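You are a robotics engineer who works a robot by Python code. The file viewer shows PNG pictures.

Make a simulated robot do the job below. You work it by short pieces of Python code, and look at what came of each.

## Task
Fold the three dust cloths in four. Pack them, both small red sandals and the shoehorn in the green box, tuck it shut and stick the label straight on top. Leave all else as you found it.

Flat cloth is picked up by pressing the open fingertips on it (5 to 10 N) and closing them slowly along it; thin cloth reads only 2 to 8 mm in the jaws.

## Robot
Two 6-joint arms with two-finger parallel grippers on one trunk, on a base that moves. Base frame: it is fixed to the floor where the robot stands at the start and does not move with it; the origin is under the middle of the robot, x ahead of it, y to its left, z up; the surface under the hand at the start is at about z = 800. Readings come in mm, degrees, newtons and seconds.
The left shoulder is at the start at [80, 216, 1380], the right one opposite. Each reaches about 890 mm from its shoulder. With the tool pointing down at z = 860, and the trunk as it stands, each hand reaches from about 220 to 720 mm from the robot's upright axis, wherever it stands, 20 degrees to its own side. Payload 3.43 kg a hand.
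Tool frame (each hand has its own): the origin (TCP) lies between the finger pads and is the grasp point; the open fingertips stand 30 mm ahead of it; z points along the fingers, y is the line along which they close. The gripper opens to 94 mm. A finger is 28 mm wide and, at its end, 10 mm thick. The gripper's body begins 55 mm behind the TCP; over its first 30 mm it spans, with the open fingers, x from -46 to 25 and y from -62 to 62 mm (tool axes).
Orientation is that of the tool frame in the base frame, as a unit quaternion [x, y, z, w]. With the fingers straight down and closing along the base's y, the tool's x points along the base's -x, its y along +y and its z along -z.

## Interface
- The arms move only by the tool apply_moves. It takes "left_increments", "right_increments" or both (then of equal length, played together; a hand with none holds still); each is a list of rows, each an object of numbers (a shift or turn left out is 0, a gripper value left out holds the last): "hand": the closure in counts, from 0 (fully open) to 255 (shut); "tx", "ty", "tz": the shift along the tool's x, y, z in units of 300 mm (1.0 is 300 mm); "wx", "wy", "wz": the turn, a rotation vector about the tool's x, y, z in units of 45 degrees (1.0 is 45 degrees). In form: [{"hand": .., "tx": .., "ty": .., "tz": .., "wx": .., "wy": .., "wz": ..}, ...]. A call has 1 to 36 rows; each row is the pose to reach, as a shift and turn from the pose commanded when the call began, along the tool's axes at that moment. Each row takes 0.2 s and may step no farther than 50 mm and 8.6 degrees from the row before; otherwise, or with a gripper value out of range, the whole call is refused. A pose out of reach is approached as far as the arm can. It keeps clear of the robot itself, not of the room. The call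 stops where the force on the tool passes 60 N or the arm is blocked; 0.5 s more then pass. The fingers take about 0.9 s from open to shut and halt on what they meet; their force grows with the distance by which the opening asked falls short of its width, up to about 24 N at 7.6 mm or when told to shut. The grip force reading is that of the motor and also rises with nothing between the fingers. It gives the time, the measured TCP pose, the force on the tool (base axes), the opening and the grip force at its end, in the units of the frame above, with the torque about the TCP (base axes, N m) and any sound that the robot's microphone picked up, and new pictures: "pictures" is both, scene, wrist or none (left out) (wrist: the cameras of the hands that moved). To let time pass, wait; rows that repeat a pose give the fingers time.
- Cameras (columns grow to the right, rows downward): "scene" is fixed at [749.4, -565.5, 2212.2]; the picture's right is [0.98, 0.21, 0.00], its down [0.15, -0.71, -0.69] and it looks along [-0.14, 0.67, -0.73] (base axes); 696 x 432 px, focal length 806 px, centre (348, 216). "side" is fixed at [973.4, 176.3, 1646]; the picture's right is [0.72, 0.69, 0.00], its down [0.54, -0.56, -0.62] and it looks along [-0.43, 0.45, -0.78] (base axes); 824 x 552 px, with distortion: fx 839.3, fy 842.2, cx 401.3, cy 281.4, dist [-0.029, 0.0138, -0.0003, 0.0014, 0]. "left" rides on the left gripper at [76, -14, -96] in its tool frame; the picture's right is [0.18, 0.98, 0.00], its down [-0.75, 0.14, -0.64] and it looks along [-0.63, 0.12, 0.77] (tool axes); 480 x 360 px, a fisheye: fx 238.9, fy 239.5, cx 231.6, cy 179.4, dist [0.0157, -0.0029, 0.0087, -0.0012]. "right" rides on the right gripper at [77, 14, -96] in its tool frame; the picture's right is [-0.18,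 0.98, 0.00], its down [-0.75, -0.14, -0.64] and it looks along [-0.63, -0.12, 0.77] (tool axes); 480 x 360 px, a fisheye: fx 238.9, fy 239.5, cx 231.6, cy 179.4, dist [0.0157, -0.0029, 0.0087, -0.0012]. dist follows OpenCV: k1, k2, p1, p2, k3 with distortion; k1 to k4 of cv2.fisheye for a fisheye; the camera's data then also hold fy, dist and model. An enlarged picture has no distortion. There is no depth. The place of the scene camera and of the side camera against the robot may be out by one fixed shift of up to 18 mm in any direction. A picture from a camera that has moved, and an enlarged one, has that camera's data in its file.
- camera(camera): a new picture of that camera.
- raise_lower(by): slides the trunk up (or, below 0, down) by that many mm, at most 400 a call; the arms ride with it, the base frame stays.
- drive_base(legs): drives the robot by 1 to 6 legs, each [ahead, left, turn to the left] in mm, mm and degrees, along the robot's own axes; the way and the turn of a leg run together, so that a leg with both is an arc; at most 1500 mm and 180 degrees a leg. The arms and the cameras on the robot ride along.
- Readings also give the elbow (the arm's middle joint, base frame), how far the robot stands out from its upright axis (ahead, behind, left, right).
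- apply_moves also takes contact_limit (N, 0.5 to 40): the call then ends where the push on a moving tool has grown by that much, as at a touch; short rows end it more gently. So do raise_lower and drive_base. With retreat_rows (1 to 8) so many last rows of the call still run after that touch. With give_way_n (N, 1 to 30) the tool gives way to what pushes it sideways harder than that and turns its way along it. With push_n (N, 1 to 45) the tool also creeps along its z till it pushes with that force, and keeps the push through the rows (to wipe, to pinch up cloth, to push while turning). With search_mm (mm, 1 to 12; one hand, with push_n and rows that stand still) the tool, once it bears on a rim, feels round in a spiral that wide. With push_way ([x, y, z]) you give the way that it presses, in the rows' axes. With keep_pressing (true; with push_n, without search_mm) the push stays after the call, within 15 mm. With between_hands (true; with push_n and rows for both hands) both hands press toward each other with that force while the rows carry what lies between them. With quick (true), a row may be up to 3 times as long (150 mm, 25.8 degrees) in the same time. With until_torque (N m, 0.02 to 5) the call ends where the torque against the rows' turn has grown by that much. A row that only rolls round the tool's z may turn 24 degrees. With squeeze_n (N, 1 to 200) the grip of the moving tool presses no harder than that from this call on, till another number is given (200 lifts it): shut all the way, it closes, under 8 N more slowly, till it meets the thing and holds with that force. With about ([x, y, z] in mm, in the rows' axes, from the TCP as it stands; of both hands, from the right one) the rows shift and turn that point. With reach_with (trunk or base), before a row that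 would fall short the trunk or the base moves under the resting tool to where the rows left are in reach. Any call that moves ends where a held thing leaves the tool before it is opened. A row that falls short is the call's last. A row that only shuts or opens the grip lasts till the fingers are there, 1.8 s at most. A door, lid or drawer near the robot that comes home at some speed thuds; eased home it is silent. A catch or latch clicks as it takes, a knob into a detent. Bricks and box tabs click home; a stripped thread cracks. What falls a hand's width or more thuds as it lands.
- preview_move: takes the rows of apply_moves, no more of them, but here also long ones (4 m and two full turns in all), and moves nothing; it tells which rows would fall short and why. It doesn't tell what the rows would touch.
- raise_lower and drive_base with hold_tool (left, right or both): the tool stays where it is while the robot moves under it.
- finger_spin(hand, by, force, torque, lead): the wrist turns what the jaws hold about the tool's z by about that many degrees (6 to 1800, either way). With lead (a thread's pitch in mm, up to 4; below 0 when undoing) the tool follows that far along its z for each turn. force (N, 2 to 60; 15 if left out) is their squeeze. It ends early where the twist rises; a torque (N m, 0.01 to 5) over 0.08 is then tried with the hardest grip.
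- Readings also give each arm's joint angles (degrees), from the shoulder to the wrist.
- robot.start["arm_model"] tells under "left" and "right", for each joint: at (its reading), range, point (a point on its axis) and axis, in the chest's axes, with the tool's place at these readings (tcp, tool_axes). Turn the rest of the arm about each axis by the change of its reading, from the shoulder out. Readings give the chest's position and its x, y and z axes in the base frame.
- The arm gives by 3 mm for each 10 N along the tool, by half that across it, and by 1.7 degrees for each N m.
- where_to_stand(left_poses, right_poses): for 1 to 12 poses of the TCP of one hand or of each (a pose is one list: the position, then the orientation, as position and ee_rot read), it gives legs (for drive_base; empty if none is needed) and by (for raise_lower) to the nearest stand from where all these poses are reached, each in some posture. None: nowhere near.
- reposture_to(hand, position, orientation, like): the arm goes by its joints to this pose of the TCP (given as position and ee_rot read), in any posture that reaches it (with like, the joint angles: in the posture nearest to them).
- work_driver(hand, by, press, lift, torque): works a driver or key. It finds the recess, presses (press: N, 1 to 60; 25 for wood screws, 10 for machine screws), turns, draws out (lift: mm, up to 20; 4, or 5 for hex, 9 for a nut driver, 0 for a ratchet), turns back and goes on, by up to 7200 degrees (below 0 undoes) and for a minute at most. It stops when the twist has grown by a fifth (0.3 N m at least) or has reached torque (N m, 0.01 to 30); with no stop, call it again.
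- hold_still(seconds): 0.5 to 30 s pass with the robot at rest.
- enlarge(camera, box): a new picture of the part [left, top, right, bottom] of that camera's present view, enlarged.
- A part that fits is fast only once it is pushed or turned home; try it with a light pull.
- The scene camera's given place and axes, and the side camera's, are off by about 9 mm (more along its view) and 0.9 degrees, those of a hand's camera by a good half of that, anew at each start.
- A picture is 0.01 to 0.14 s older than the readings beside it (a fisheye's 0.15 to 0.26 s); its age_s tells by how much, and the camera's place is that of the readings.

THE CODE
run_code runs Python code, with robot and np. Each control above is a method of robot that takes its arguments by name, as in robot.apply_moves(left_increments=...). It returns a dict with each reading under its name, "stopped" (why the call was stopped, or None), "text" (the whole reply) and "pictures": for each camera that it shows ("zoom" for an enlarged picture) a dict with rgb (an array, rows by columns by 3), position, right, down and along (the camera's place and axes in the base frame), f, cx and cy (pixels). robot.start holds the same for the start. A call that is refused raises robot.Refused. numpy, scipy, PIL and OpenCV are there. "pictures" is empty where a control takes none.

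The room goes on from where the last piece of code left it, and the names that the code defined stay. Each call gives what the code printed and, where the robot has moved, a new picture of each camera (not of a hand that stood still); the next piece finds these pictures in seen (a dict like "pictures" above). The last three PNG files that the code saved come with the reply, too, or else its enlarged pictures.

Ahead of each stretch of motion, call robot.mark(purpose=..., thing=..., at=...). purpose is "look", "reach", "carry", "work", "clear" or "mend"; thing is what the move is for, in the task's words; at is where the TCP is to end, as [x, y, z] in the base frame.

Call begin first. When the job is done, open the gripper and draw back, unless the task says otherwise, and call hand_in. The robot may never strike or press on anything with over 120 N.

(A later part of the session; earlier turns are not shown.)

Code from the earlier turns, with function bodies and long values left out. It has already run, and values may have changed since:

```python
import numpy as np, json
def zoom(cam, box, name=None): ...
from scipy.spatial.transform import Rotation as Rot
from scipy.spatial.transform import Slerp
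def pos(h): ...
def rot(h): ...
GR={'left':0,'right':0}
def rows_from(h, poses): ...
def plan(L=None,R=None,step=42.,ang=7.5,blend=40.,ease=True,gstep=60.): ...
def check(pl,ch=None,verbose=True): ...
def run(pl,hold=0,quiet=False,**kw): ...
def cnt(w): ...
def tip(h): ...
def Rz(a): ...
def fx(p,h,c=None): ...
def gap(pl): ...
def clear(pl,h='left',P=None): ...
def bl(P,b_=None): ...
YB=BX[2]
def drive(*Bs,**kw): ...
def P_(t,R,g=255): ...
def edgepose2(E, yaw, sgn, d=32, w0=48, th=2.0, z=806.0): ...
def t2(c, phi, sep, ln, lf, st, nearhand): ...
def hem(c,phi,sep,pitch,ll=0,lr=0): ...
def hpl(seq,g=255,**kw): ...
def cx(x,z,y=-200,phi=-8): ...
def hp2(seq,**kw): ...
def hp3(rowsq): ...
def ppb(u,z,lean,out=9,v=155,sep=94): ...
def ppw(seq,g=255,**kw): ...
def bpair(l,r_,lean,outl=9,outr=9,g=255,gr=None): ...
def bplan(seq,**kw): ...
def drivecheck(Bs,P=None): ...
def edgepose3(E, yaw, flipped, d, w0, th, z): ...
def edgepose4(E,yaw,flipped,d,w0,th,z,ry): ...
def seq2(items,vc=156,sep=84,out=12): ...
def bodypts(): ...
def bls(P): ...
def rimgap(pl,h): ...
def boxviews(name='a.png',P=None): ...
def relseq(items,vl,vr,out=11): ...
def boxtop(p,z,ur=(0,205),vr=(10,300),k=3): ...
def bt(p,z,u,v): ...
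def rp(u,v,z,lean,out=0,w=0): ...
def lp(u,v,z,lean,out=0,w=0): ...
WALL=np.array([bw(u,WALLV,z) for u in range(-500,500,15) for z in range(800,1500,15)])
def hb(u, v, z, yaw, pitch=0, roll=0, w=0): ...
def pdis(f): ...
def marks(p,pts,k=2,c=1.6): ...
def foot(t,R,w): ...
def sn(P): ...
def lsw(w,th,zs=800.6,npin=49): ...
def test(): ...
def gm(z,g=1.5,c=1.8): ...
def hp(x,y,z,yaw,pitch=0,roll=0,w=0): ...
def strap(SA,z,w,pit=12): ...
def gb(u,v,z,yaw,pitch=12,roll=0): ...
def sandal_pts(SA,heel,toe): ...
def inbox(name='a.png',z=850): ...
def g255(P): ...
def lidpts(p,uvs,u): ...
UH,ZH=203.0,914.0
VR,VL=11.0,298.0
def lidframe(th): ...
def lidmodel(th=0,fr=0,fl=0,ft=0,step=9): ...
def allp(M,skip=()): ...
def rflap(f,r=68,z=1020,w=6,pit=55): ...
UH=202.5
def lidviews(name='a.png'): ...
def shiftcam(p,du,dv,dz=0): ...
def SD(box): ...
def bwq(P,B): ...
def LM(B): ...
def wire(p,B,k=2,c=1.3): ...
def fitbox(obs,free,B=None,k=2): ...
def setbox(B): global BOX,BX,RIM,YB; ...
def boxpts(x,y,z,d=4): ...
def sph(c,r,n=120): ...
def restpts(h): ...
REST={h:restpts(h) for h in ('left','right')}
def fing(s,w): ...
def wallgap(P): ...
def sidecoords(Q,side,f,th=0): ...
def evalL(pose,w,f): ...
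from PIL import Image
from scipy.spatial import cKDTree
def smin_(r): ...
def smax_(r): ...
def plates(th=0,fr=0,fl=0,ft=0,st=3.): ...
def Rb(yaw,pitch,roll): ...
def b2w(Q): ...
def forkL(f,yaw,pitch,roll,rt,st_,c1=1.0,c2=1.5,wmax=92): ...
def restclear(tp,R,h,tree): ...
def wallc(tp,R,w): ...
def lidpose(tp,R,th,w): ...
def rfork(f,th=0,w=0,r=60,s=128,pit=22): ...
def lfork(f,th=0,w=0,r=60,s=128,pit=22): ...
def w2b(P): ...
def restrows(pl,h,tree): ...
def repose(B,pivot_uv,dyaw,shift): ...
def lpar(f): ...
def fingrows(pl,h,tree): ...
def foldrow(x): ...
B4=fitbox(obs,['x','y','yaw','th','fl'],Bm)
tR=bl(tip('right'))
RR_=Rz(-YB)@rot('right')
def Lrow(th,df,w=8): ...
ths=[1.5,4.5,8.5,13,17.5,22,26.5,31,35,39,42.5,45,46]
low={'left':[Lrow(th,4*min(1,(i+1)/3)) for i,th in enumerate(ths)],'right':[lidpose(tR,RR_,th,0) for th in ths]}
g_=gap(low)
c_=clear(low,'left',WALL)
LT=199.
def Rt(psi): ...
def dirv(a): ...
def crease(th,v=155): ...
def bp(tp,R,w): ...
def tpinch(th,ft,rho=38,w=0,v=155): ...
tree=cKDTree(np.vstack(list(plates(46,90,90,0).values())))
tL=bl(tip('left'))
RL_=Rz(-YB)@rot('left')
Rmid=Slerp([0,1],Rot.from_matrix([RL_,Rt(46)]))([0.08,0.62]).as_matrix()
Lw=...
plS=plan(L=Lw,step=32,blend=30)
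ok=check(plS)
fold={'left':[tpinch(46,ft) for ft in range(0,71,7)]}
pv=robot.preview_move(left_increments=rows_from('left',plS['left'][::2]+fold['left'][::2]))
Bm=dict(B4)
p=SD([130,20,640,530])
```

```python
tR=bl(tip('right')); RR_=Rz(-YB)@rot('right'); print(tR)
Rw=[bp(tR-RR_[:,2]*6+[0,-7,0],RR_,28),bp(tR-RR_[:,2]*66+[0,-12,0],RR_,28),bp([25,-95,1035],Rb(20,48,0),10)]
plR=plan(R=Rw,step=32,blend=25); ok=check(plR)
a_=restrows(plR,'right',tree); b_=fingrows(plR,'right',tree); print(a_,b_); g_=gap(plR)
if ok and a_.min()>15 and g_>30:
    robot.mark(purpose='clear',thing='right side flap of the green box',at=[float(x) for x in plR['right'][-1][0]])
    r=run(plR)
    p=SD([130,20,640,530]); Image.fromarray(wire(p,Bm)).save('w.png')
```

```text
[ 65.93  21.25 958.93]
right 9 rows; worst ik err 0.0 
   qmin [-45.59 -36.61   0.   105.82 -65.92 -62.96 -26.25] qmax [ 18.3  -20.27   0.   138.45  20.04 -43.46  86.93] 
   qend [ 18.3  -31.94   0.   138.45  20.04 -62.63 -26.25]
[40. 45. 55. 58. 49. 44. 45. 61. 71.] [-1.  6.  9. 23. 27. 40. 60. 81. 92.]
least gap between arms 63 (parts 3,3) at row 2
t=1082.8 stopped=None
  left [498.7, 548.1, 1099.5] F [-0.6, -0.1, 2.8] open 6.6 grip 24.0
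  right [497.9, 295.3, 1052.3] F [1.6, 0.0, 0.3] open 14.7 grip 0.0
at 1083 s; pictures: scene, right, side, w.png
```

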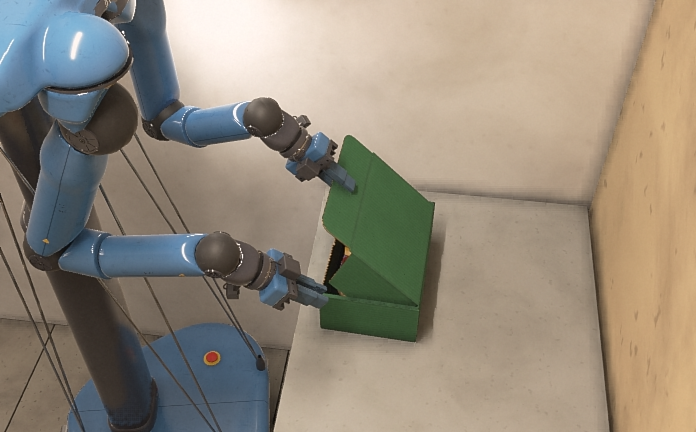

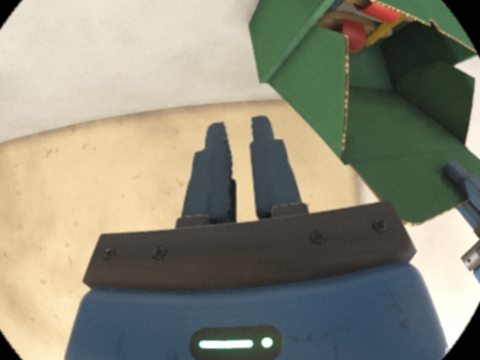

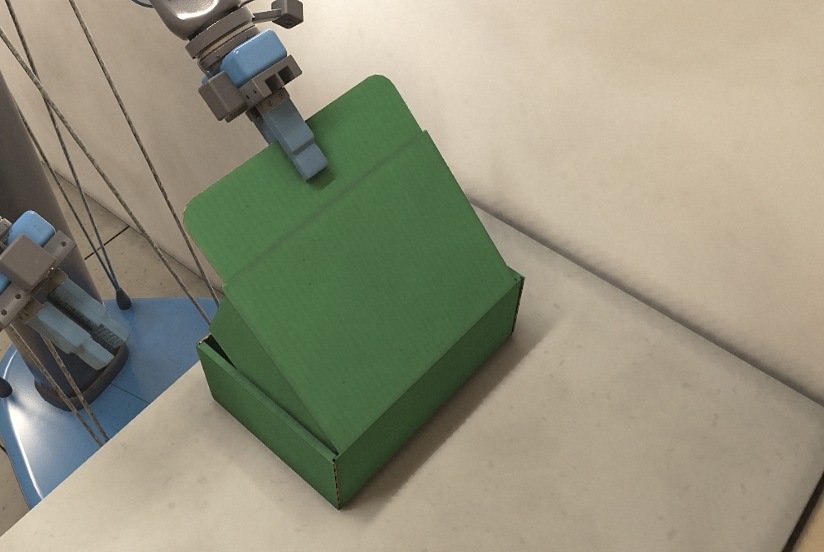

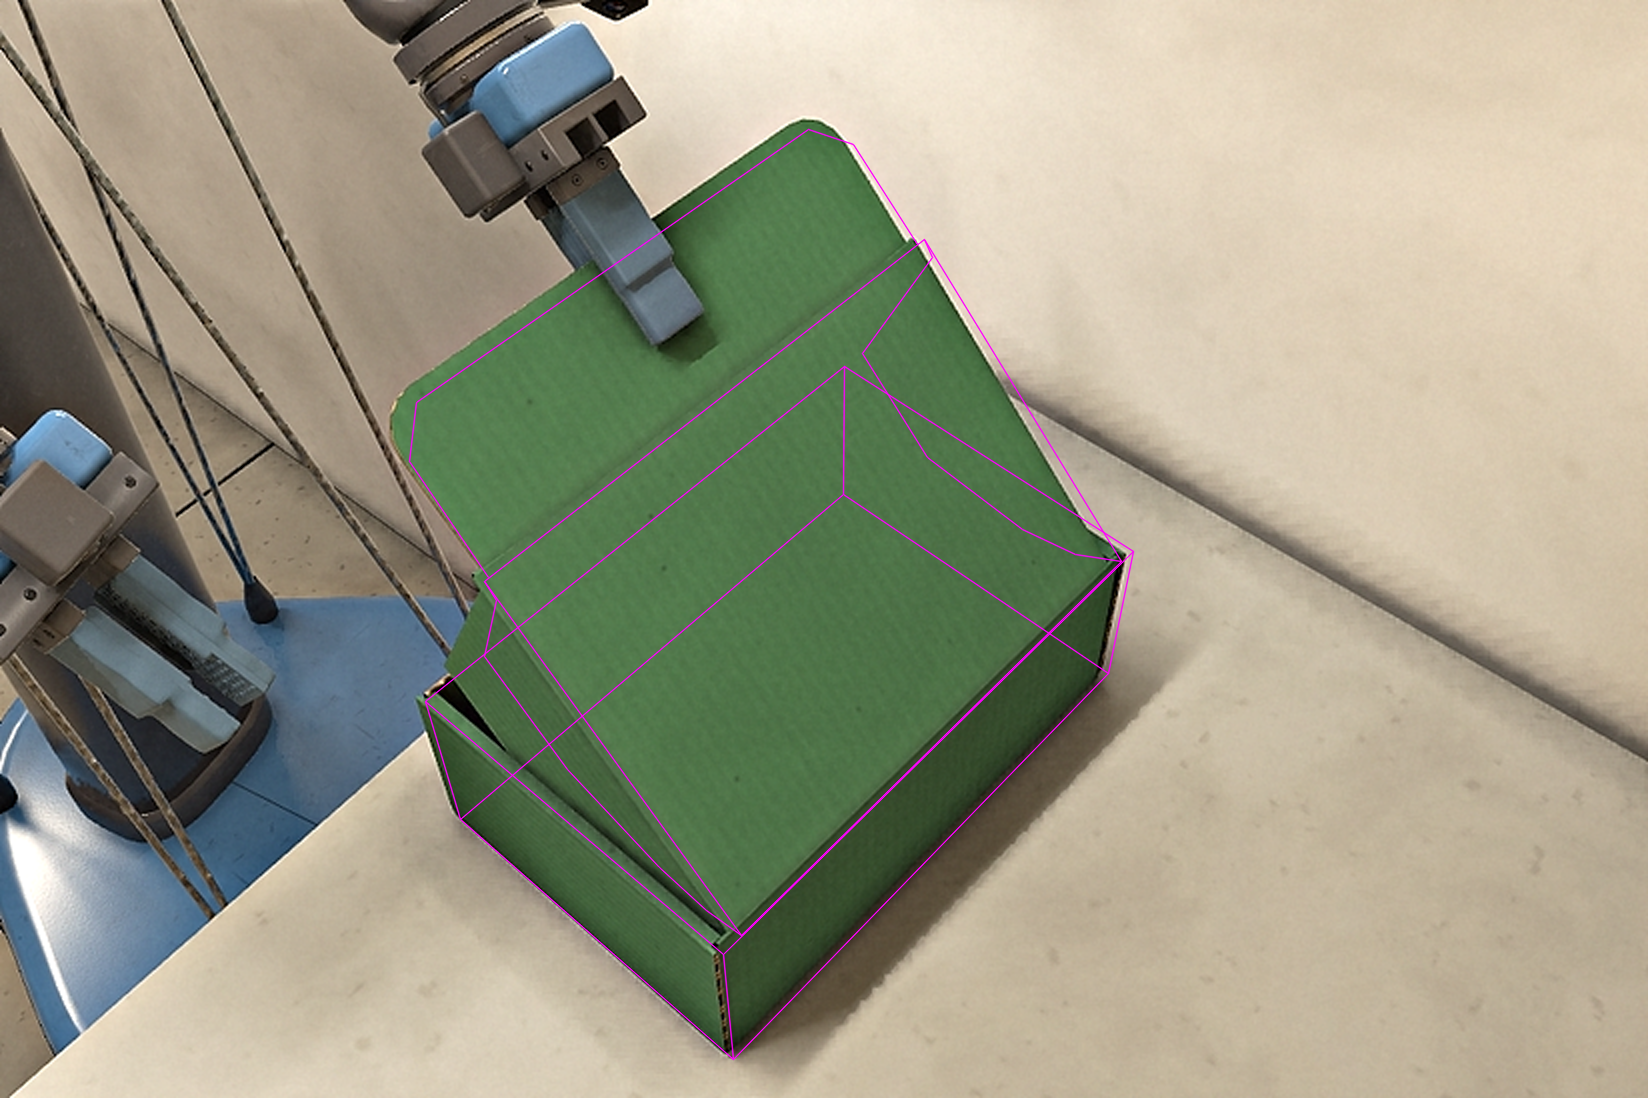

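```python
obs=[(p,'brb',(727,1053)),(p,'blb',(1098,681)),(p,'blt',(1125,555)),(p,'brt',(715,950)),(p,'frb',(452,815)),(p,'frt',(418,700)),(p,'Rc',(474,574)),(p,'Lc',(913,239)),(p,'Rtop',(446,666))]
B5=fitbox(obs,['x','y','yaw','th','fr'],Bm); setbox(B5)
tL=bl(tip('left')); RL_=Rz(-YB)@rot('left'); print(tL, np.round(RL_,3))
c=crease(B5['th']); d=tL-c; print('rho',d@dirv(46),'off',d@dirv(-44))
z=SD([270,100,400,220]); Image.fromarray(wire(z,B5)).save('z.png'); Image.fromarray(wire(p,B5)).save('w.png')
```

```text
{'x': 487.3, 'y': 391.8, 'yaw': 1.2, 'th': 45.8, 'fr': 89.0, 'fl': 90.0, 'ft': 0.0} res px [2.9 4.1 2.2 2.  0.3 1.6 1.3 2.4 3.2]
[  36.38  156.19 1078.78] [[-0.01  0.69  0.72]
 [ 1.    0.    0.01]
 [ 0.    0.72 -0.69]]
rho 34.965306981938745 off 2.269681806526106
at 1083 s; pictures: z.png, w.png
```

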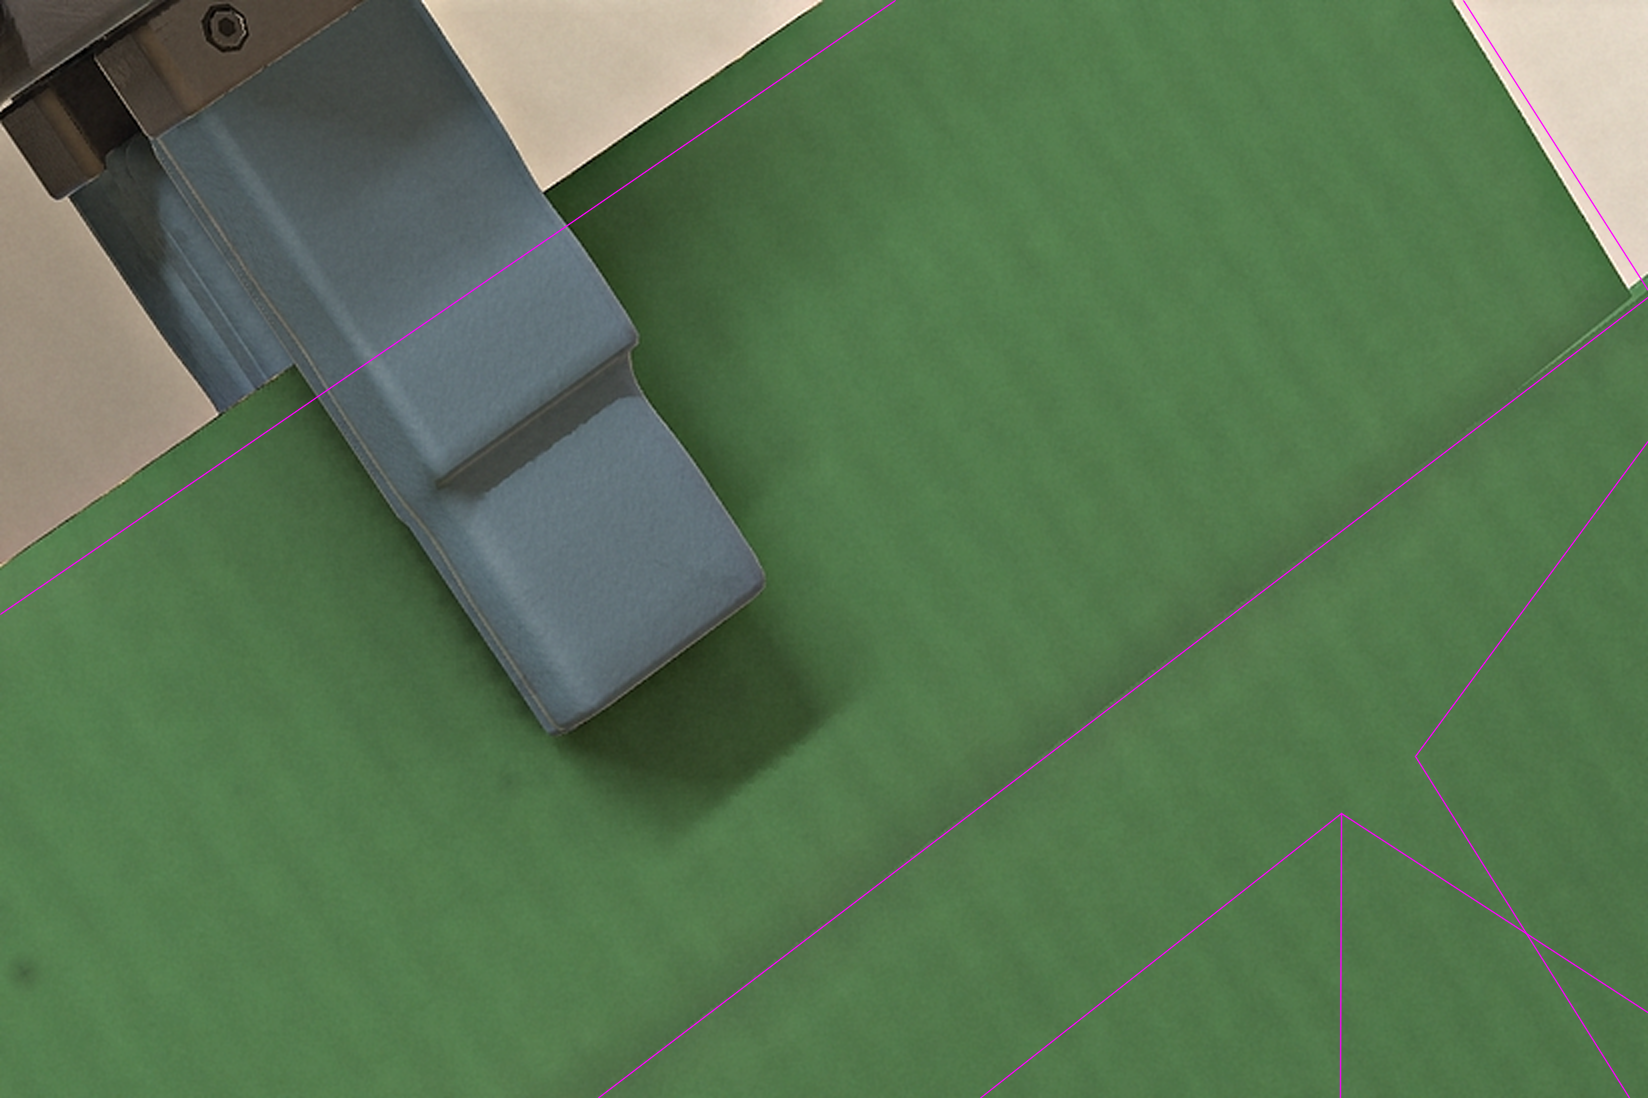

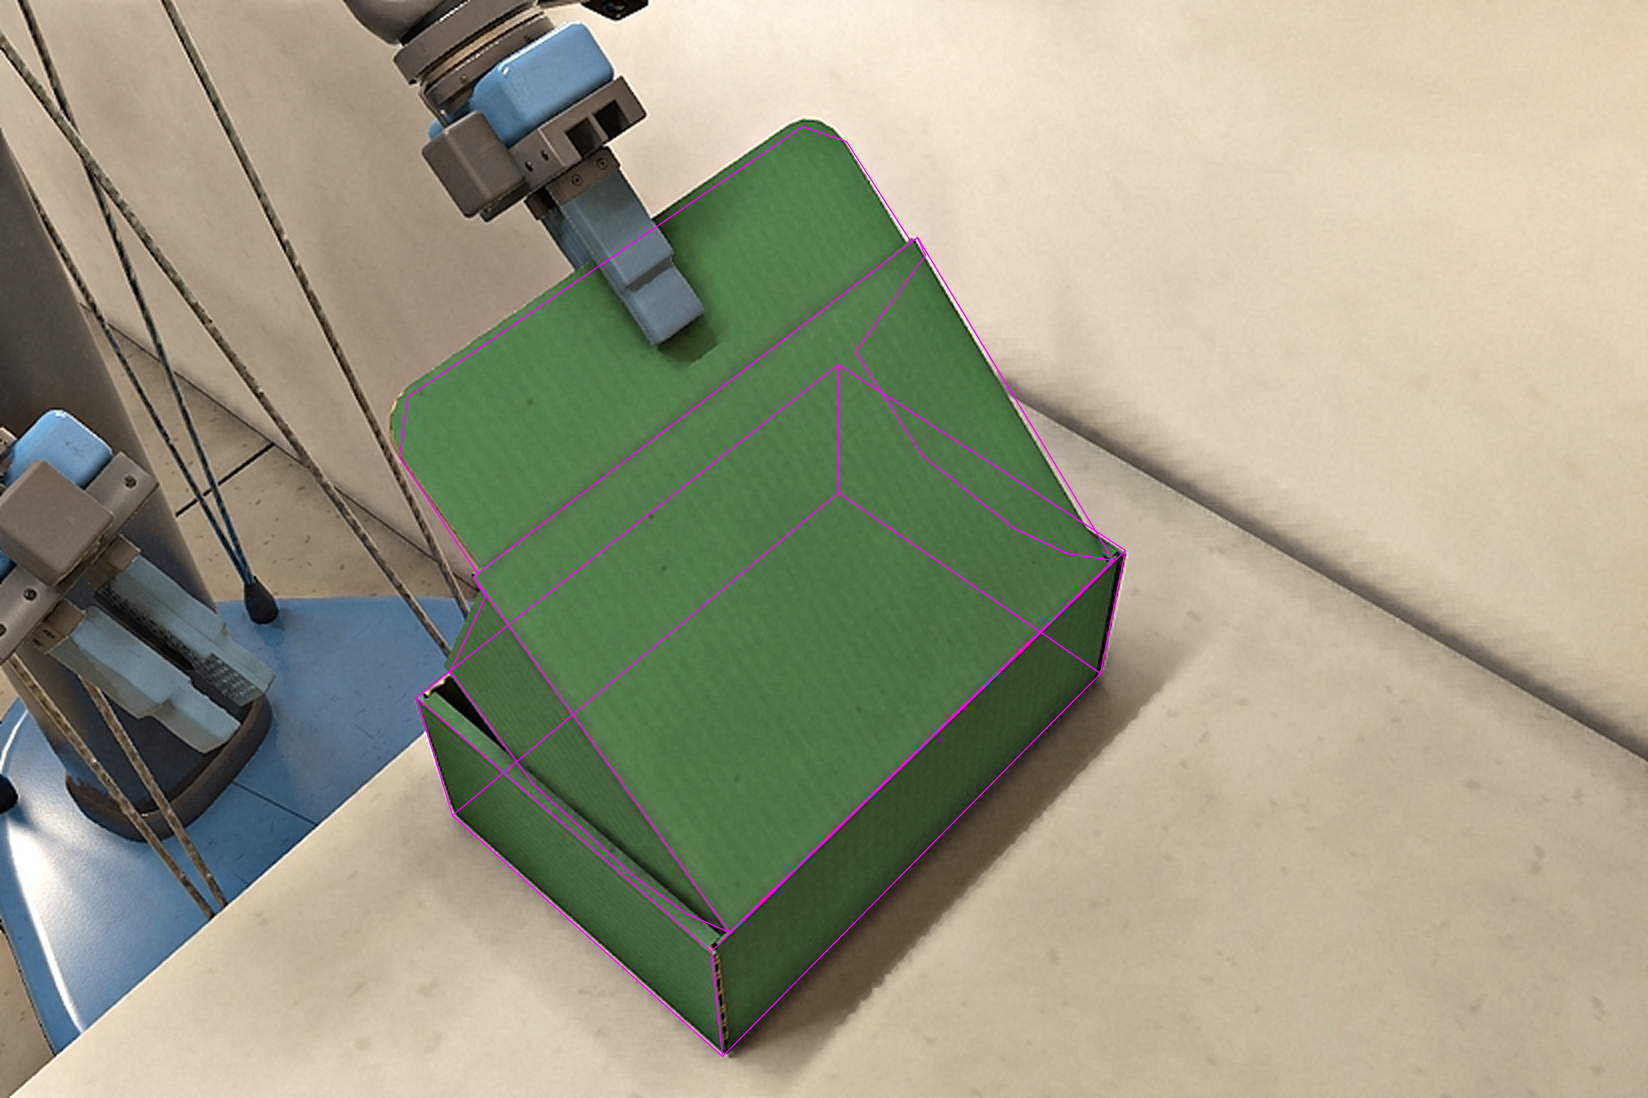

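```python
LT=198.5
FC=np.vstack([fing(1,1),fing(-1,1)])-[0,0,30]
def rlid(th,c=0.,s=168,v=150,yaw=45,pit=5):
    R=Rb(yaw,pit,0); nrm=dirv(th-90); Q=FC@R.T; i=np.argmin(Q@nrm)
    m=(Q@nrm)<(Q@nrm).min()+0.5
    cp=Q[m].mean(0); cp=cp+nrm*((Q@nrm).min()-cp@nrm)
    tp=np.array([UH,v,ZH])+s*dirv(th)+nrm*(1.5+c)-cp*[1,0,1]
    return bp(tp,R,0)
c0=tL+RL_[:,2]*35.5; print(c0, crease(46))
def lfold(ft):
    Q=Rot.from_euler('y',-ft,degrees=True).as_matrix(); return bp(c0+Q@(tL-c0),Q@RL_,0)
Rfin=rlid(46,c=4); tf=bl(Rfin[0]+Rfin[1][:,2]*30); print(tf)
plR=plan(R=[bp([105,-45,1100],Rb(35,22,0),0),bp(tf+[18,-25,32],Rb(45,6,0),0),Rfin],step=24,blend=40)
n=len(plR['right']); print(n)
e=np.linspace(0,1,n+1)[1:]; e=0.5*e+0.5*(e*e*(3-2*e)); fts=64*e
pl3={'right':plR['right'],'left':[lfold(f) for f in fts]}
check(pl3); gap(pl3)
out=[]
for i,f in enumerate(fts):
    tr=cKDTree(np.vstack(list(plates(46,90,90,f).values()))); one={'right':[pl3['right'][i]]}
    out.append((restrows(one,'right',tr)[0],fingrows(one,'right',tr)[0]))
print(np.array(out).T)
# later stages
FU=fing(1,0)-[0,0,30]
def lpush(th,ft,psi,w,rho=52,c=0.,v=156):
    "upper finger against the tuck flap's outer face"
    R=Rt(psi); Q=FU@R.T; nrm=dirv(th+ft-90); d=dirv(th+ft)
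    m=FU[:,2]>-22; Q=Q[m]; t=Q@nrm; cp=Q[t<t.min()+0.3].mean(0)
    tp=crease(th,v)+rho*d+nrm*(1.5+c)-cp*[1,0,1]-R[:,1]*w/2
    return bp(tp,R,w)
seq=[(46,64,108,30,45),(46,66,104,56,52),(46,75,98,60,52),(47,85,91,60,52),(48,95,84,60,52),(50,106,77,60,52),(55,106,72,55,52),(60,106,67,50,52),(65,106,62,45,52),(69,105,60,40,52)]
pl4={'left':[lpush(a,b,c_,w,rho) for a,b,c_,w,rho in seq],'right':[rlid(a) for a,*_ in seq]}
check({h:pl3[h]+pl4[h] for h in pl3}); gap(pl4)
boxpts=np.array([[u,v,z] for u in (-1,2.3) for v in np.arange(0,309,3.) for z in np.arange(800,914,3.)]+[[u,v,913] for u in (-1,0.5,2.3) for v in np.arange(0,309,3.)]); trb=cKDTree(boxpts)
for (a,b,c_,w,rho),L_ in zip(seq,pl4['left']):
    p_,R_,g_=L_; lo=w2b(p_+fing(-1,w)@R_.T); up=w2b(p_+fing(1,w)@R_.T); T=cKDTree(plates(a,90,90,b)['T'])
    e_=crease(a)+79*dirv(a+b)
    print((a,b),'edge',np.round(e_[[0,2]],1),'lower-flap %.0f'%(T.query(lo)[0].min()-1.5),'wall: lower %.0f upper %.0f body %.0f'%(trb.query(lo)[0].min(),trb.query(up)[0].min(),trb.query(w2b(p_+REST['left']@R_.T))[0].min()))
```

```text
[  62.05  156.37 1054.26] [  59.71  155.   1051.89]
[ 102.76  150.   1035.88]
15
right 15 rows; worst ik err 18.8 
   qmin [ -22.23  -29.59    0.     96.99    0.79 -115.    -21.38] qmax [ 14.48  22.86   0.   139.53  16.13 -65.69  -7.95] 
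   qend [ -22.23   22.71    0.     96.99    0.79 -114.78   -7.95]
left 15 rows; worst ik err 0.0 
   qmin [ -46.88  -21.07    0.     83.78 -141.62  -75.85  -67.67] qmax [-39.51  -7.7    0.   128.65 -19.48 -32.76  51.92] 
   qend [ -44.71  -13.8     0.     83.78 -141.62  -50.22   51.92]
least gap between arms 45 (parts 7,7) at row 14
[[ 59.  57.  59.  68.  83.  96. 101. 104. 105. 104. 102.  98.  89.  74.  65.]
 [ 79.  69.  65.  65.  65.  59.  50.  46.  44.  43.  42.  39.  31.  14.   4.]]
right 25 rows; worst ik err 18.8 
   qmin [ -25.3   -29.59    0.     96.99    0.47 -115.    -21.38] qmax [ 14.48  22.86   0.   139.53  16.13 -65.69  -5.07] 
   qend [ -25.3    15.01    0.     97.36    0.47 -107.41   -5.07]
left 25 rows; worst ik err 0.0 
   qmin [ -47.87  -21.07    0.     82.37 -141.62  -75.85  -67.67] qmax [-39.51  -7.7    0.   128.65 -19.48 -31.58  51.92] 
   qend [-46.64 -19.73   0.   100.78 -50.5  -36.69 -28.31]
least gap between arms 49 (parts 7,7) at row 0
(46, 64) edge [ -14.5 1024.9] lower-flap 25 wall: lower 65 upper 113 body 44
(46, 66) edge [ -13.5 1022.3] lower-flap 49 wall: lower 40 upper 114 body 50
(46, 75) edge [  -8.  1011.2] lower-flap 47 wall: lower 32 upper 110 body 57
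(47, 85) edge [ -1.4 996.5] lower-flap 41 wall: lower 24 upper 102 body 65
(48, 95) edge [  7.4 983.7] lower-flap 37 wall: lower 19 upper 95 body 71
(50, 106) edge [ 18.3 969.4] lower-flap 34 wall: lower 15 upper 85 body 75
(55, 106) edge [ 14.2 953.2] lower-flap 34 wall: lower 1 upper 64 body 84
(60, 106) edge [ 11.5 936.6] lower-flap 35 wall: lower 6 upper 42 body 88
(65, 106) edge [ 10.2 919.9] lower-flap 33 wall: lower 12 upper 26 body 89
(69, 105) edge [  8.9 906.6] lower-flap 30 wall: lower 14 upper 12 body 86
at 1083 s; pictures: none, as the robot has not moved
```

```python
def rl(th,c=0.,s=166): return rlid(th,c,s,150,45,float(np.interp(th,[46,70,90],[17,14,10])))
Rfin=rl(46,c=4); tf=bl(Rfin[0]+Rfin[1][:,2]*30); print(tf)
plR=plan(R=[bp([110,-45,1092],Rb(35,30,0),0),bp(tf+[20,-25,28],Rb(45,21,0),0),Rfin],step=24,blend=40)
n=len(plR['right']); e=np.linspace(0,1,n+1)[1:]; e=0.5*e+0.5*(e*e*(3-2*e)); fts=64*e
pl3={'right':plR['right'],'left':[lfold(f) for f in fts]}
ok=check(pl3); g_=gap(pl3)
out=[]
for i,f in enumerate(fts):
    tr=cKDTree(np.vstack(list(plates(46,90,90,f).values()))); one={'right':[pl3['right'][i]]}
    out.append((restrows(one,'right',tr)[0],fingrows(one,'right',tr)[0]))
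out=np.array(out); print(out.T)
seq=[(46,64,108,28,42),(46,66,102,56,48),(46,73,95,60,48),(47,82,88,58,48),(48,91,80,54,48),(49,99,72,50,48),(50,106,64,44,48),(53,106.5,62,22,48),(57,106.5,61,4,48),(61,106.5,60,0,48),(65,106.5,60,0,48),(69,106,60,0,48)]
pl4={'left':[lpush(a,b,c_,w,rho) for a,b,c_,w,rho in seq],'right':[rl(a) for a,*_ in seq]}
ok2=check({h:pl3[h]+pl4[h] for h in pl3}); g2=gap(pl4)
for (a,b,c_,w,rho),L_ in zip(seq,pl4['left']):
    p_,R_,g__=L_; lo=w2b(p_+fing(-1,w)@R_.T); up=w2b(p_+fing(1,w)@R_.T); T=cKDTree(plates(a,90,90,b)['T'])
    e_=crease(a)+79*dirv(a+b)
    print((a,b),'edge',np.round(e_[[0,2]],1),'lower-flap %.0f'%(T.query(lo)[0].min()-1.5),'wall: lower %.0f upper %.0f body %.0f'%(trb.query(lo)[0].min(),trb.query(up)[0].min(),trb.query(w2b(p_+REST['left']@R_.T))[0].min()))
if ok and ok2 and min(g_,g2)>15 and out[:,0].min()>20:
    robot.mark(purpose='work',thing='front tuck flap of the green box, bent at its crease',at=[float(x) for x in pl3['left'][-1][0]])
    r=run(pl3)
    Bm=dict(B5); Bm.update(th=46,ft=64)
    p=SD([130,70,640,530]); Image.fromarray(wire(p,Bm)).save('w.png')
```

```text
[ 103.8   150.   1037.36]
right 15 rows; worst ik err 0.0 
   qmin [ -21.19  -29.97    0.    106.48    2.81 -106.65  -22.09] qmax [ 14.87  15.48   0.   138.87  16.91 -64.45  -8.21] 
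   qend [ -21.19   15.48    0.    106.48    2.81 -105.18   -8.21]
left 15 rows; worst ik err 0.0 
   qmin [ -46.88  -21.07    0.     83.78 -141.62  -75.85  -67.67] qmax [-39.51  -7.7    0.   128.65 -19.48 -32.76  51.92] 
   qend [ -44.71  -13.8     0.     83.78 -141.62  -50.22   51.92]
least gap between arms 45 (parts 7,7) at row 14
[[59. 56. 58. 64. 73. 82. 85. 87. 89. 89. 87. 84. 77. 65. 58.]
 [80. 69. 65. 64. 63. 56. 47. 43. 42. 41. 40. 37. 30. 13.  4.]]
right 27 rows; worst ik err 0.0 
   qmin [ -24.67  -29.97    0.    104.09    1.44 -106.65  -22.09] qmax [ 14.87  15.48   0.   138.87  16.91 -64.45  -5.45] 
   qend [-24.67   9.44   0.   104.09   1.44 -99.5   -5.45]
left 27 rows; worst ik err 0.0 
   qmin [ -47.87  -21.07    0.     82.64 -141.62  -75.85  -67.67] qmax [-39.51  -7.7    0.   128.65 -19.48 -32.51  51.92] 
   qend [-45.14 -19.05   0.   104.19 -45.42 -38.33 -34.94]
least gap between arms 36 (parts 4,4) at row 9
(46, 64) edge [ -14.5 1024.9] lower-flap 23 wall: lower 67 upper 113 body 43
(46, 66) edge [ -13.5 1022.3] lower-flap 48 wall: lower 42 upper 116 body 52
(46, 73) edge [  -9.4 1013.6] lower-flap 45 wall: lower 37 upper 115 body 61
(47, 82) edge [ -4.1 999.7] lower-flap 37 wall: lower 32 upper 108 body 71
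(48, 91) edge [  3.2 987.2] lower-flap 27 wall: lower 33 upper 101 body 80
(49, 99) edge [ 10.8 977.2] lower-flap 21 wall: lower 35 upper 94 body 88
(50, 106) edge [ 18.3 969.4] lower-flap 21 wall: lower 31 upper 83 body 95
(53, 106.5) edge [ 16.3 959.5] lower-flap 6 wall: lower 39 upper 70 body 97
(57, 106.5) edge [ 13.6 946.4] lower-flap 4 wall: lower 43 upper 56 body 97
(61, 106.5) edge [ 11.8 933.1] lower-flap 4 wall: lower 34 upper 43 body 95
(65, 106.5) edge [ 10.9 919.8] lower-flap 4 wall: lower 20 upper 30 body 91
(69, 106) edge [ 10.3 906.4] lower-flap 5 wall: lower 7 upper 16 body 86
t=1086.2 stopped=None
  left [485.2, 548.3, 1030.7] F [-1.1, 1.0, 1.0] open 6.9 grip 24.1
  right [581.7, 537.0, 1064.0] F [2.4, -0.6, 0.7] open 0.0 grip 18.5
at 1086 s; pictures: scene, right, left, side, w.png
```

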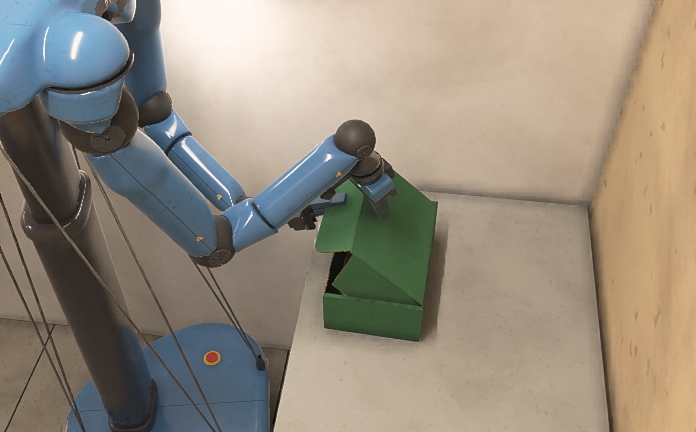

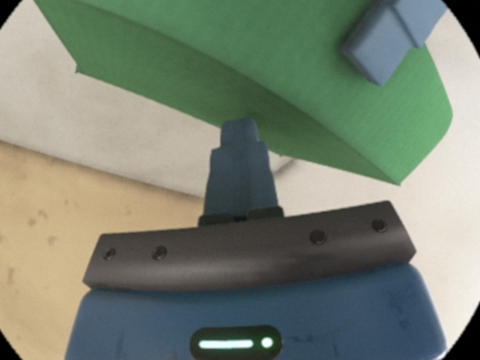

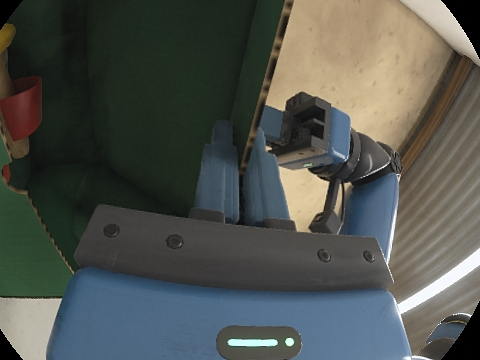

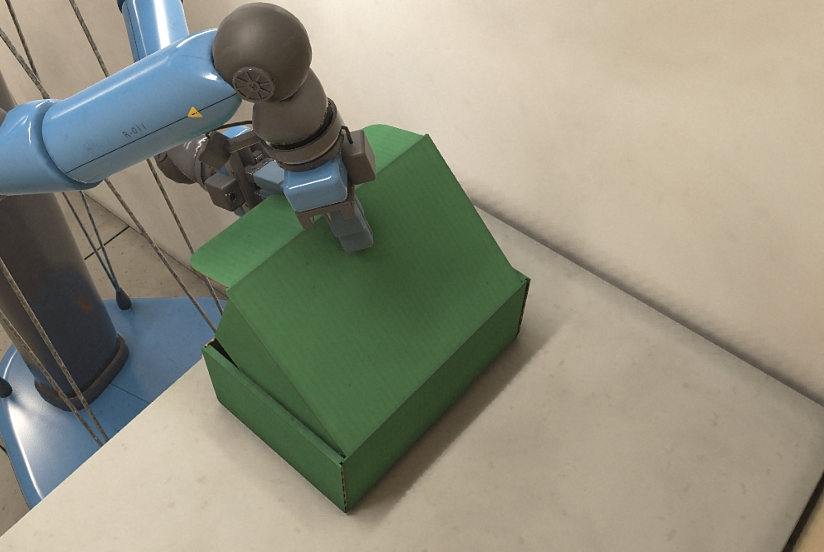

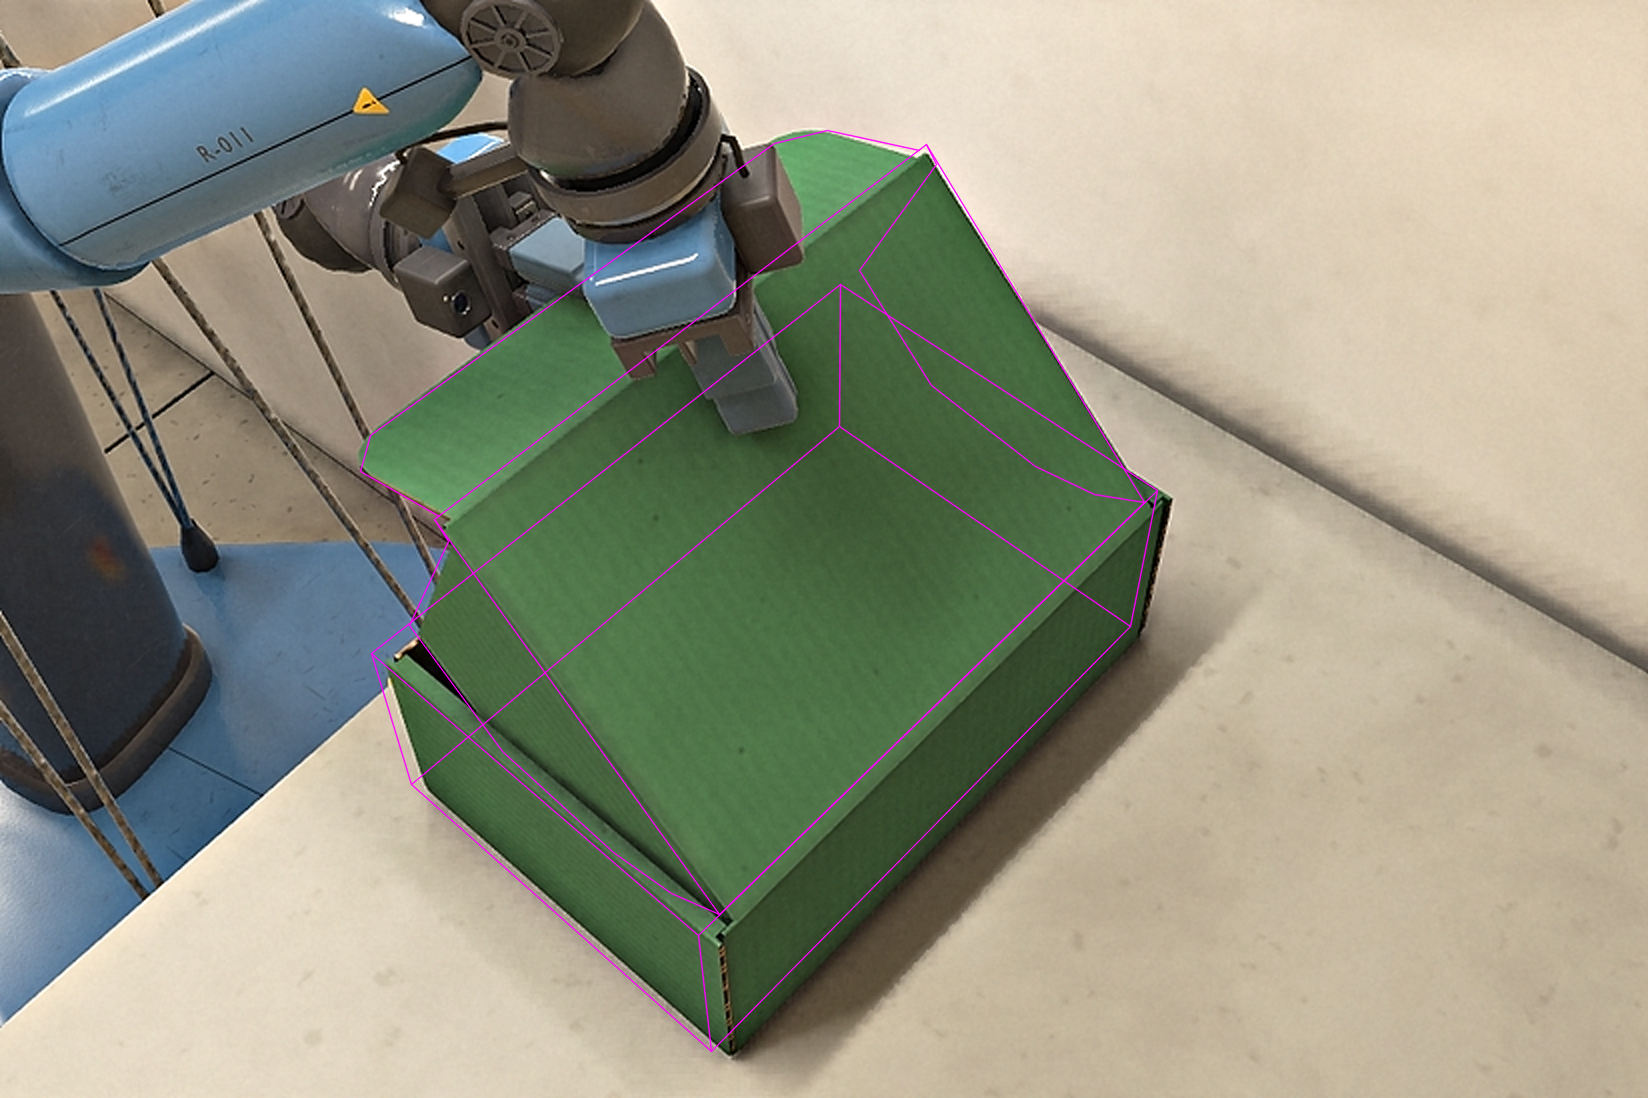

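```python
obs=[(p,'brb',(733,1056)),(p,'blb',(1141,634)),(p,'blt',(1170,498)),(p,'brt',(720,944)),(p,'frb',(425,785)),(p,'frt',(387,662)),(p,'Rc',(445,526)),(p,'Lc',(928,154)),(p,'Rtop',(420,628)),(p,'TR2',(371,434))]
B6=fitbox(obs,['x','y','yaw','th','ft'],Bm); setbox(B6)
tL=bl(tip('left')); RL_=Rz(-YB)@rot('left'); print(tL, 'psi',np.degrees(np.arctan2(RL_[0,2],-RL_[2,2])))
th_=B6['th']; c=crease(th_); d=tL-c; print('rho',d@dirv(110),'off',d@dirv(20))
Q=w2b(pos('right')+(FC+[0,0,30])@rot('right').T); print('right finger above lid',((Q-[UH,0,ZH])@dirv(th_-90)).min()-1.5)
Image.fromarray(wire(p,B6)).save('w.png')
zl=robot.camera(camera='left')['pictures']['left']; zl=zoom('left',[0,0,360,330]); zr=zoom('right',[40,0,460,200])
Image.fromarray(wire(zl,B6)).save('z.png'); Image.fromarray(wire(zr,B6)).save('z2.png')
```

```text
{'x': 494.1, 'y': 393.7, 'yaw': 1.4, 'th': 47.7, 'fr': 89.0, 'fl': 90.0, 'ft': 58.2} res px [3.5 2.3 2.2 2.6 2.9 1.6 0.7 2.7 5.1 2. ]
[  23.31  154.76 1040.72] psi 109.51858384156806
rho 32.912355775070324 off 4.540800422078366
right finger above lid 3.0537471728585466
at 1086 s; pictures: w.png, z.png, z2.png
```

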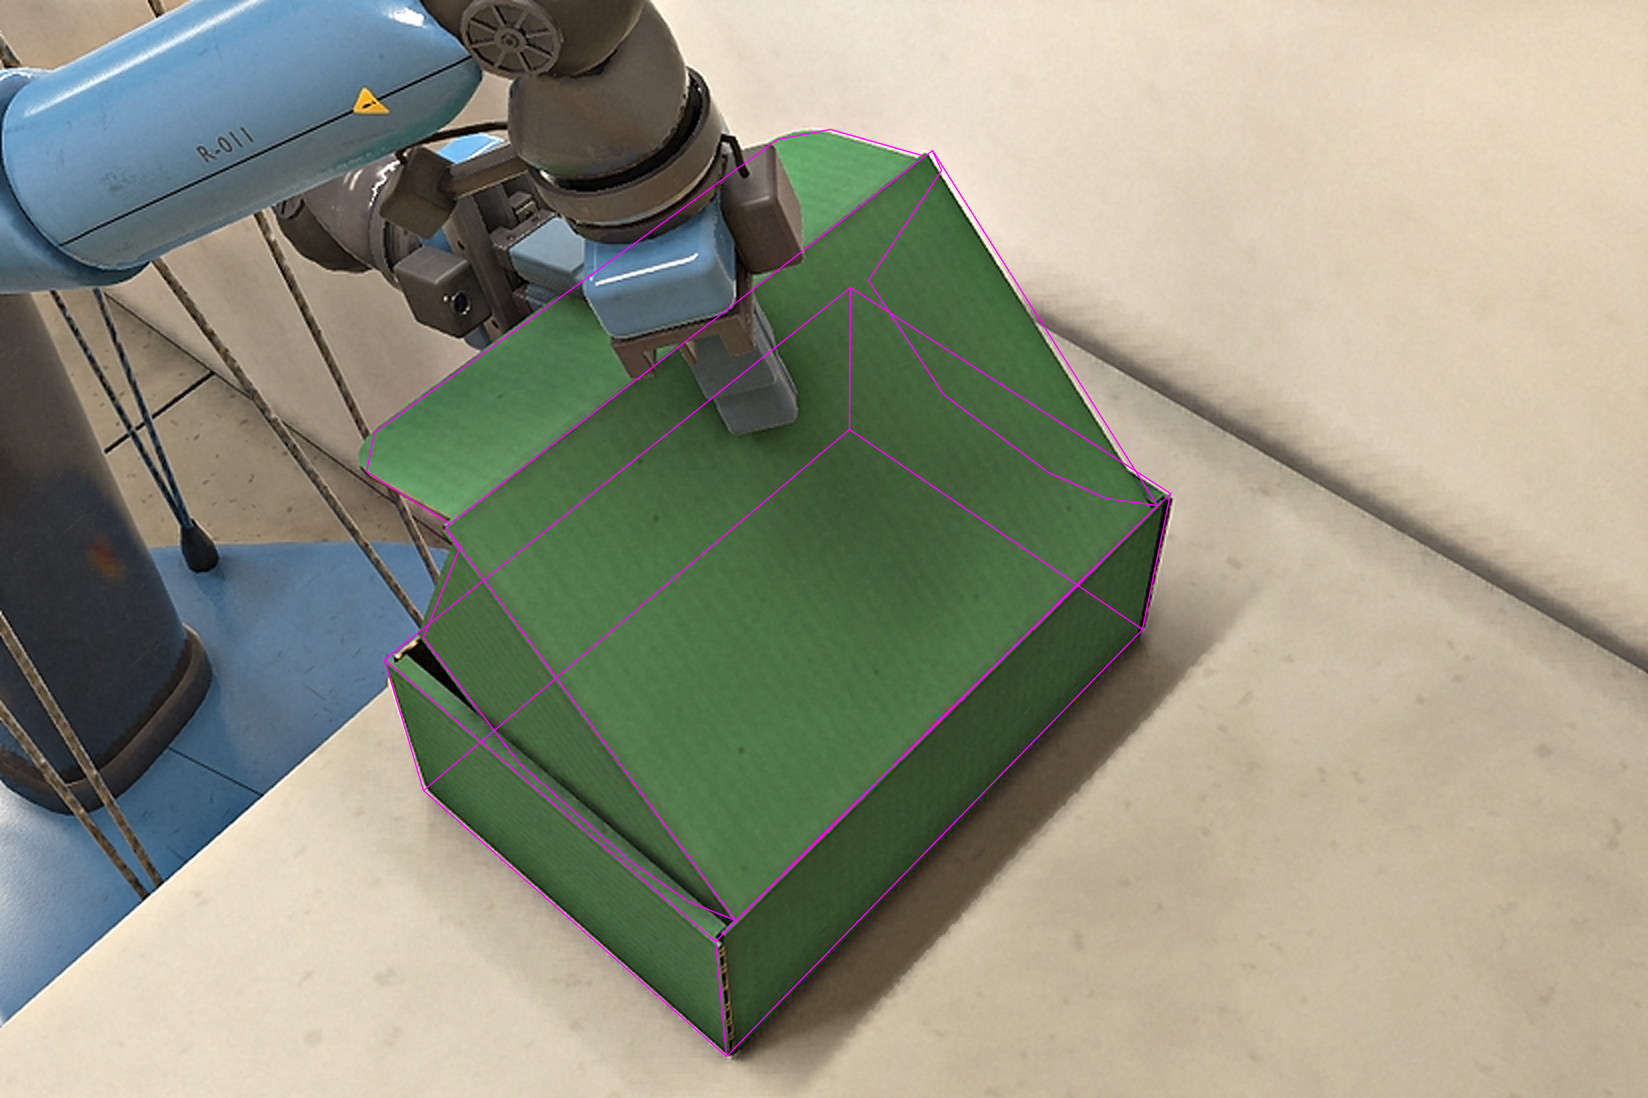

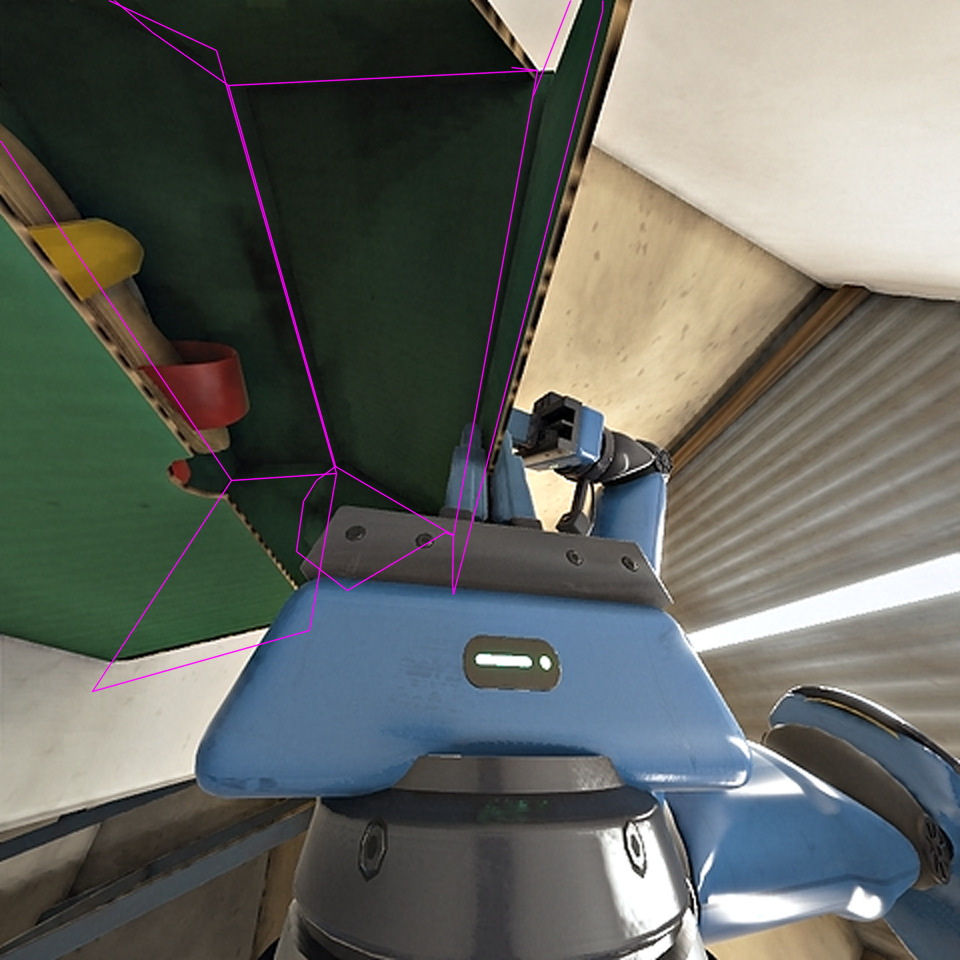

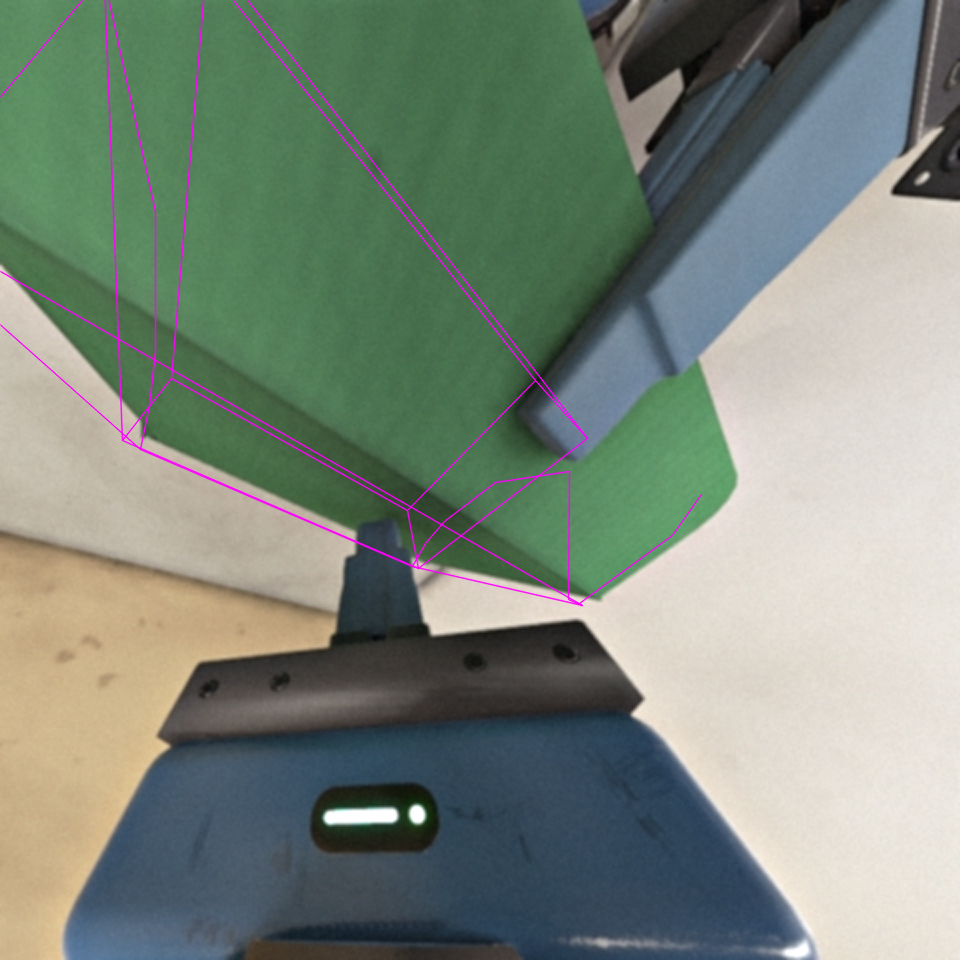

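```python
pdis(fx)
zl2=fx(zl,'left'); zr2=fx(zr,'right')
Image.fromarray(wire(zl2,B6)).save('z.png'); Image.fromarray(wire(zr2,B6)).save('z2.png')
```

```text
fx (p, h, c=None)
c pop_jump_if_not_none:to L1 HC h binary_subscr jump_forward:to L2 c =>c;
 p .get 'fixed' call1 to_bool pop_jump_if_false:to L3 p return_value np .stack p 'right' binary_subscr p 'down' binary_subscr p 'along' binary_subscr build_list:3 1 call2 =>M;
 dict p call1 =>q;
 np .array p 'position' binary_subscr call1 M, c None 3 binary_slice <@> <+> q 'position' store_subscr M Rot .from_rotvec np .radians c 3 None binary_slice call1 call1 .as_matrix call0 <@> =>M2;
 M2 None None build_slice:2 0 build_tuple:2 binary_subscr M2 None None build_slice:2 1 build_tuple:2 binary_subscr M2 None None build_slice:2 2 build_tuple:2 binary_subscr swap:3 q 'right' store_subscr q 'down' store_subscr q 'along' store_subscr True q 'fixed' store_subscr q return_value
at 1086 s; pictures: z.png, z2.png
```

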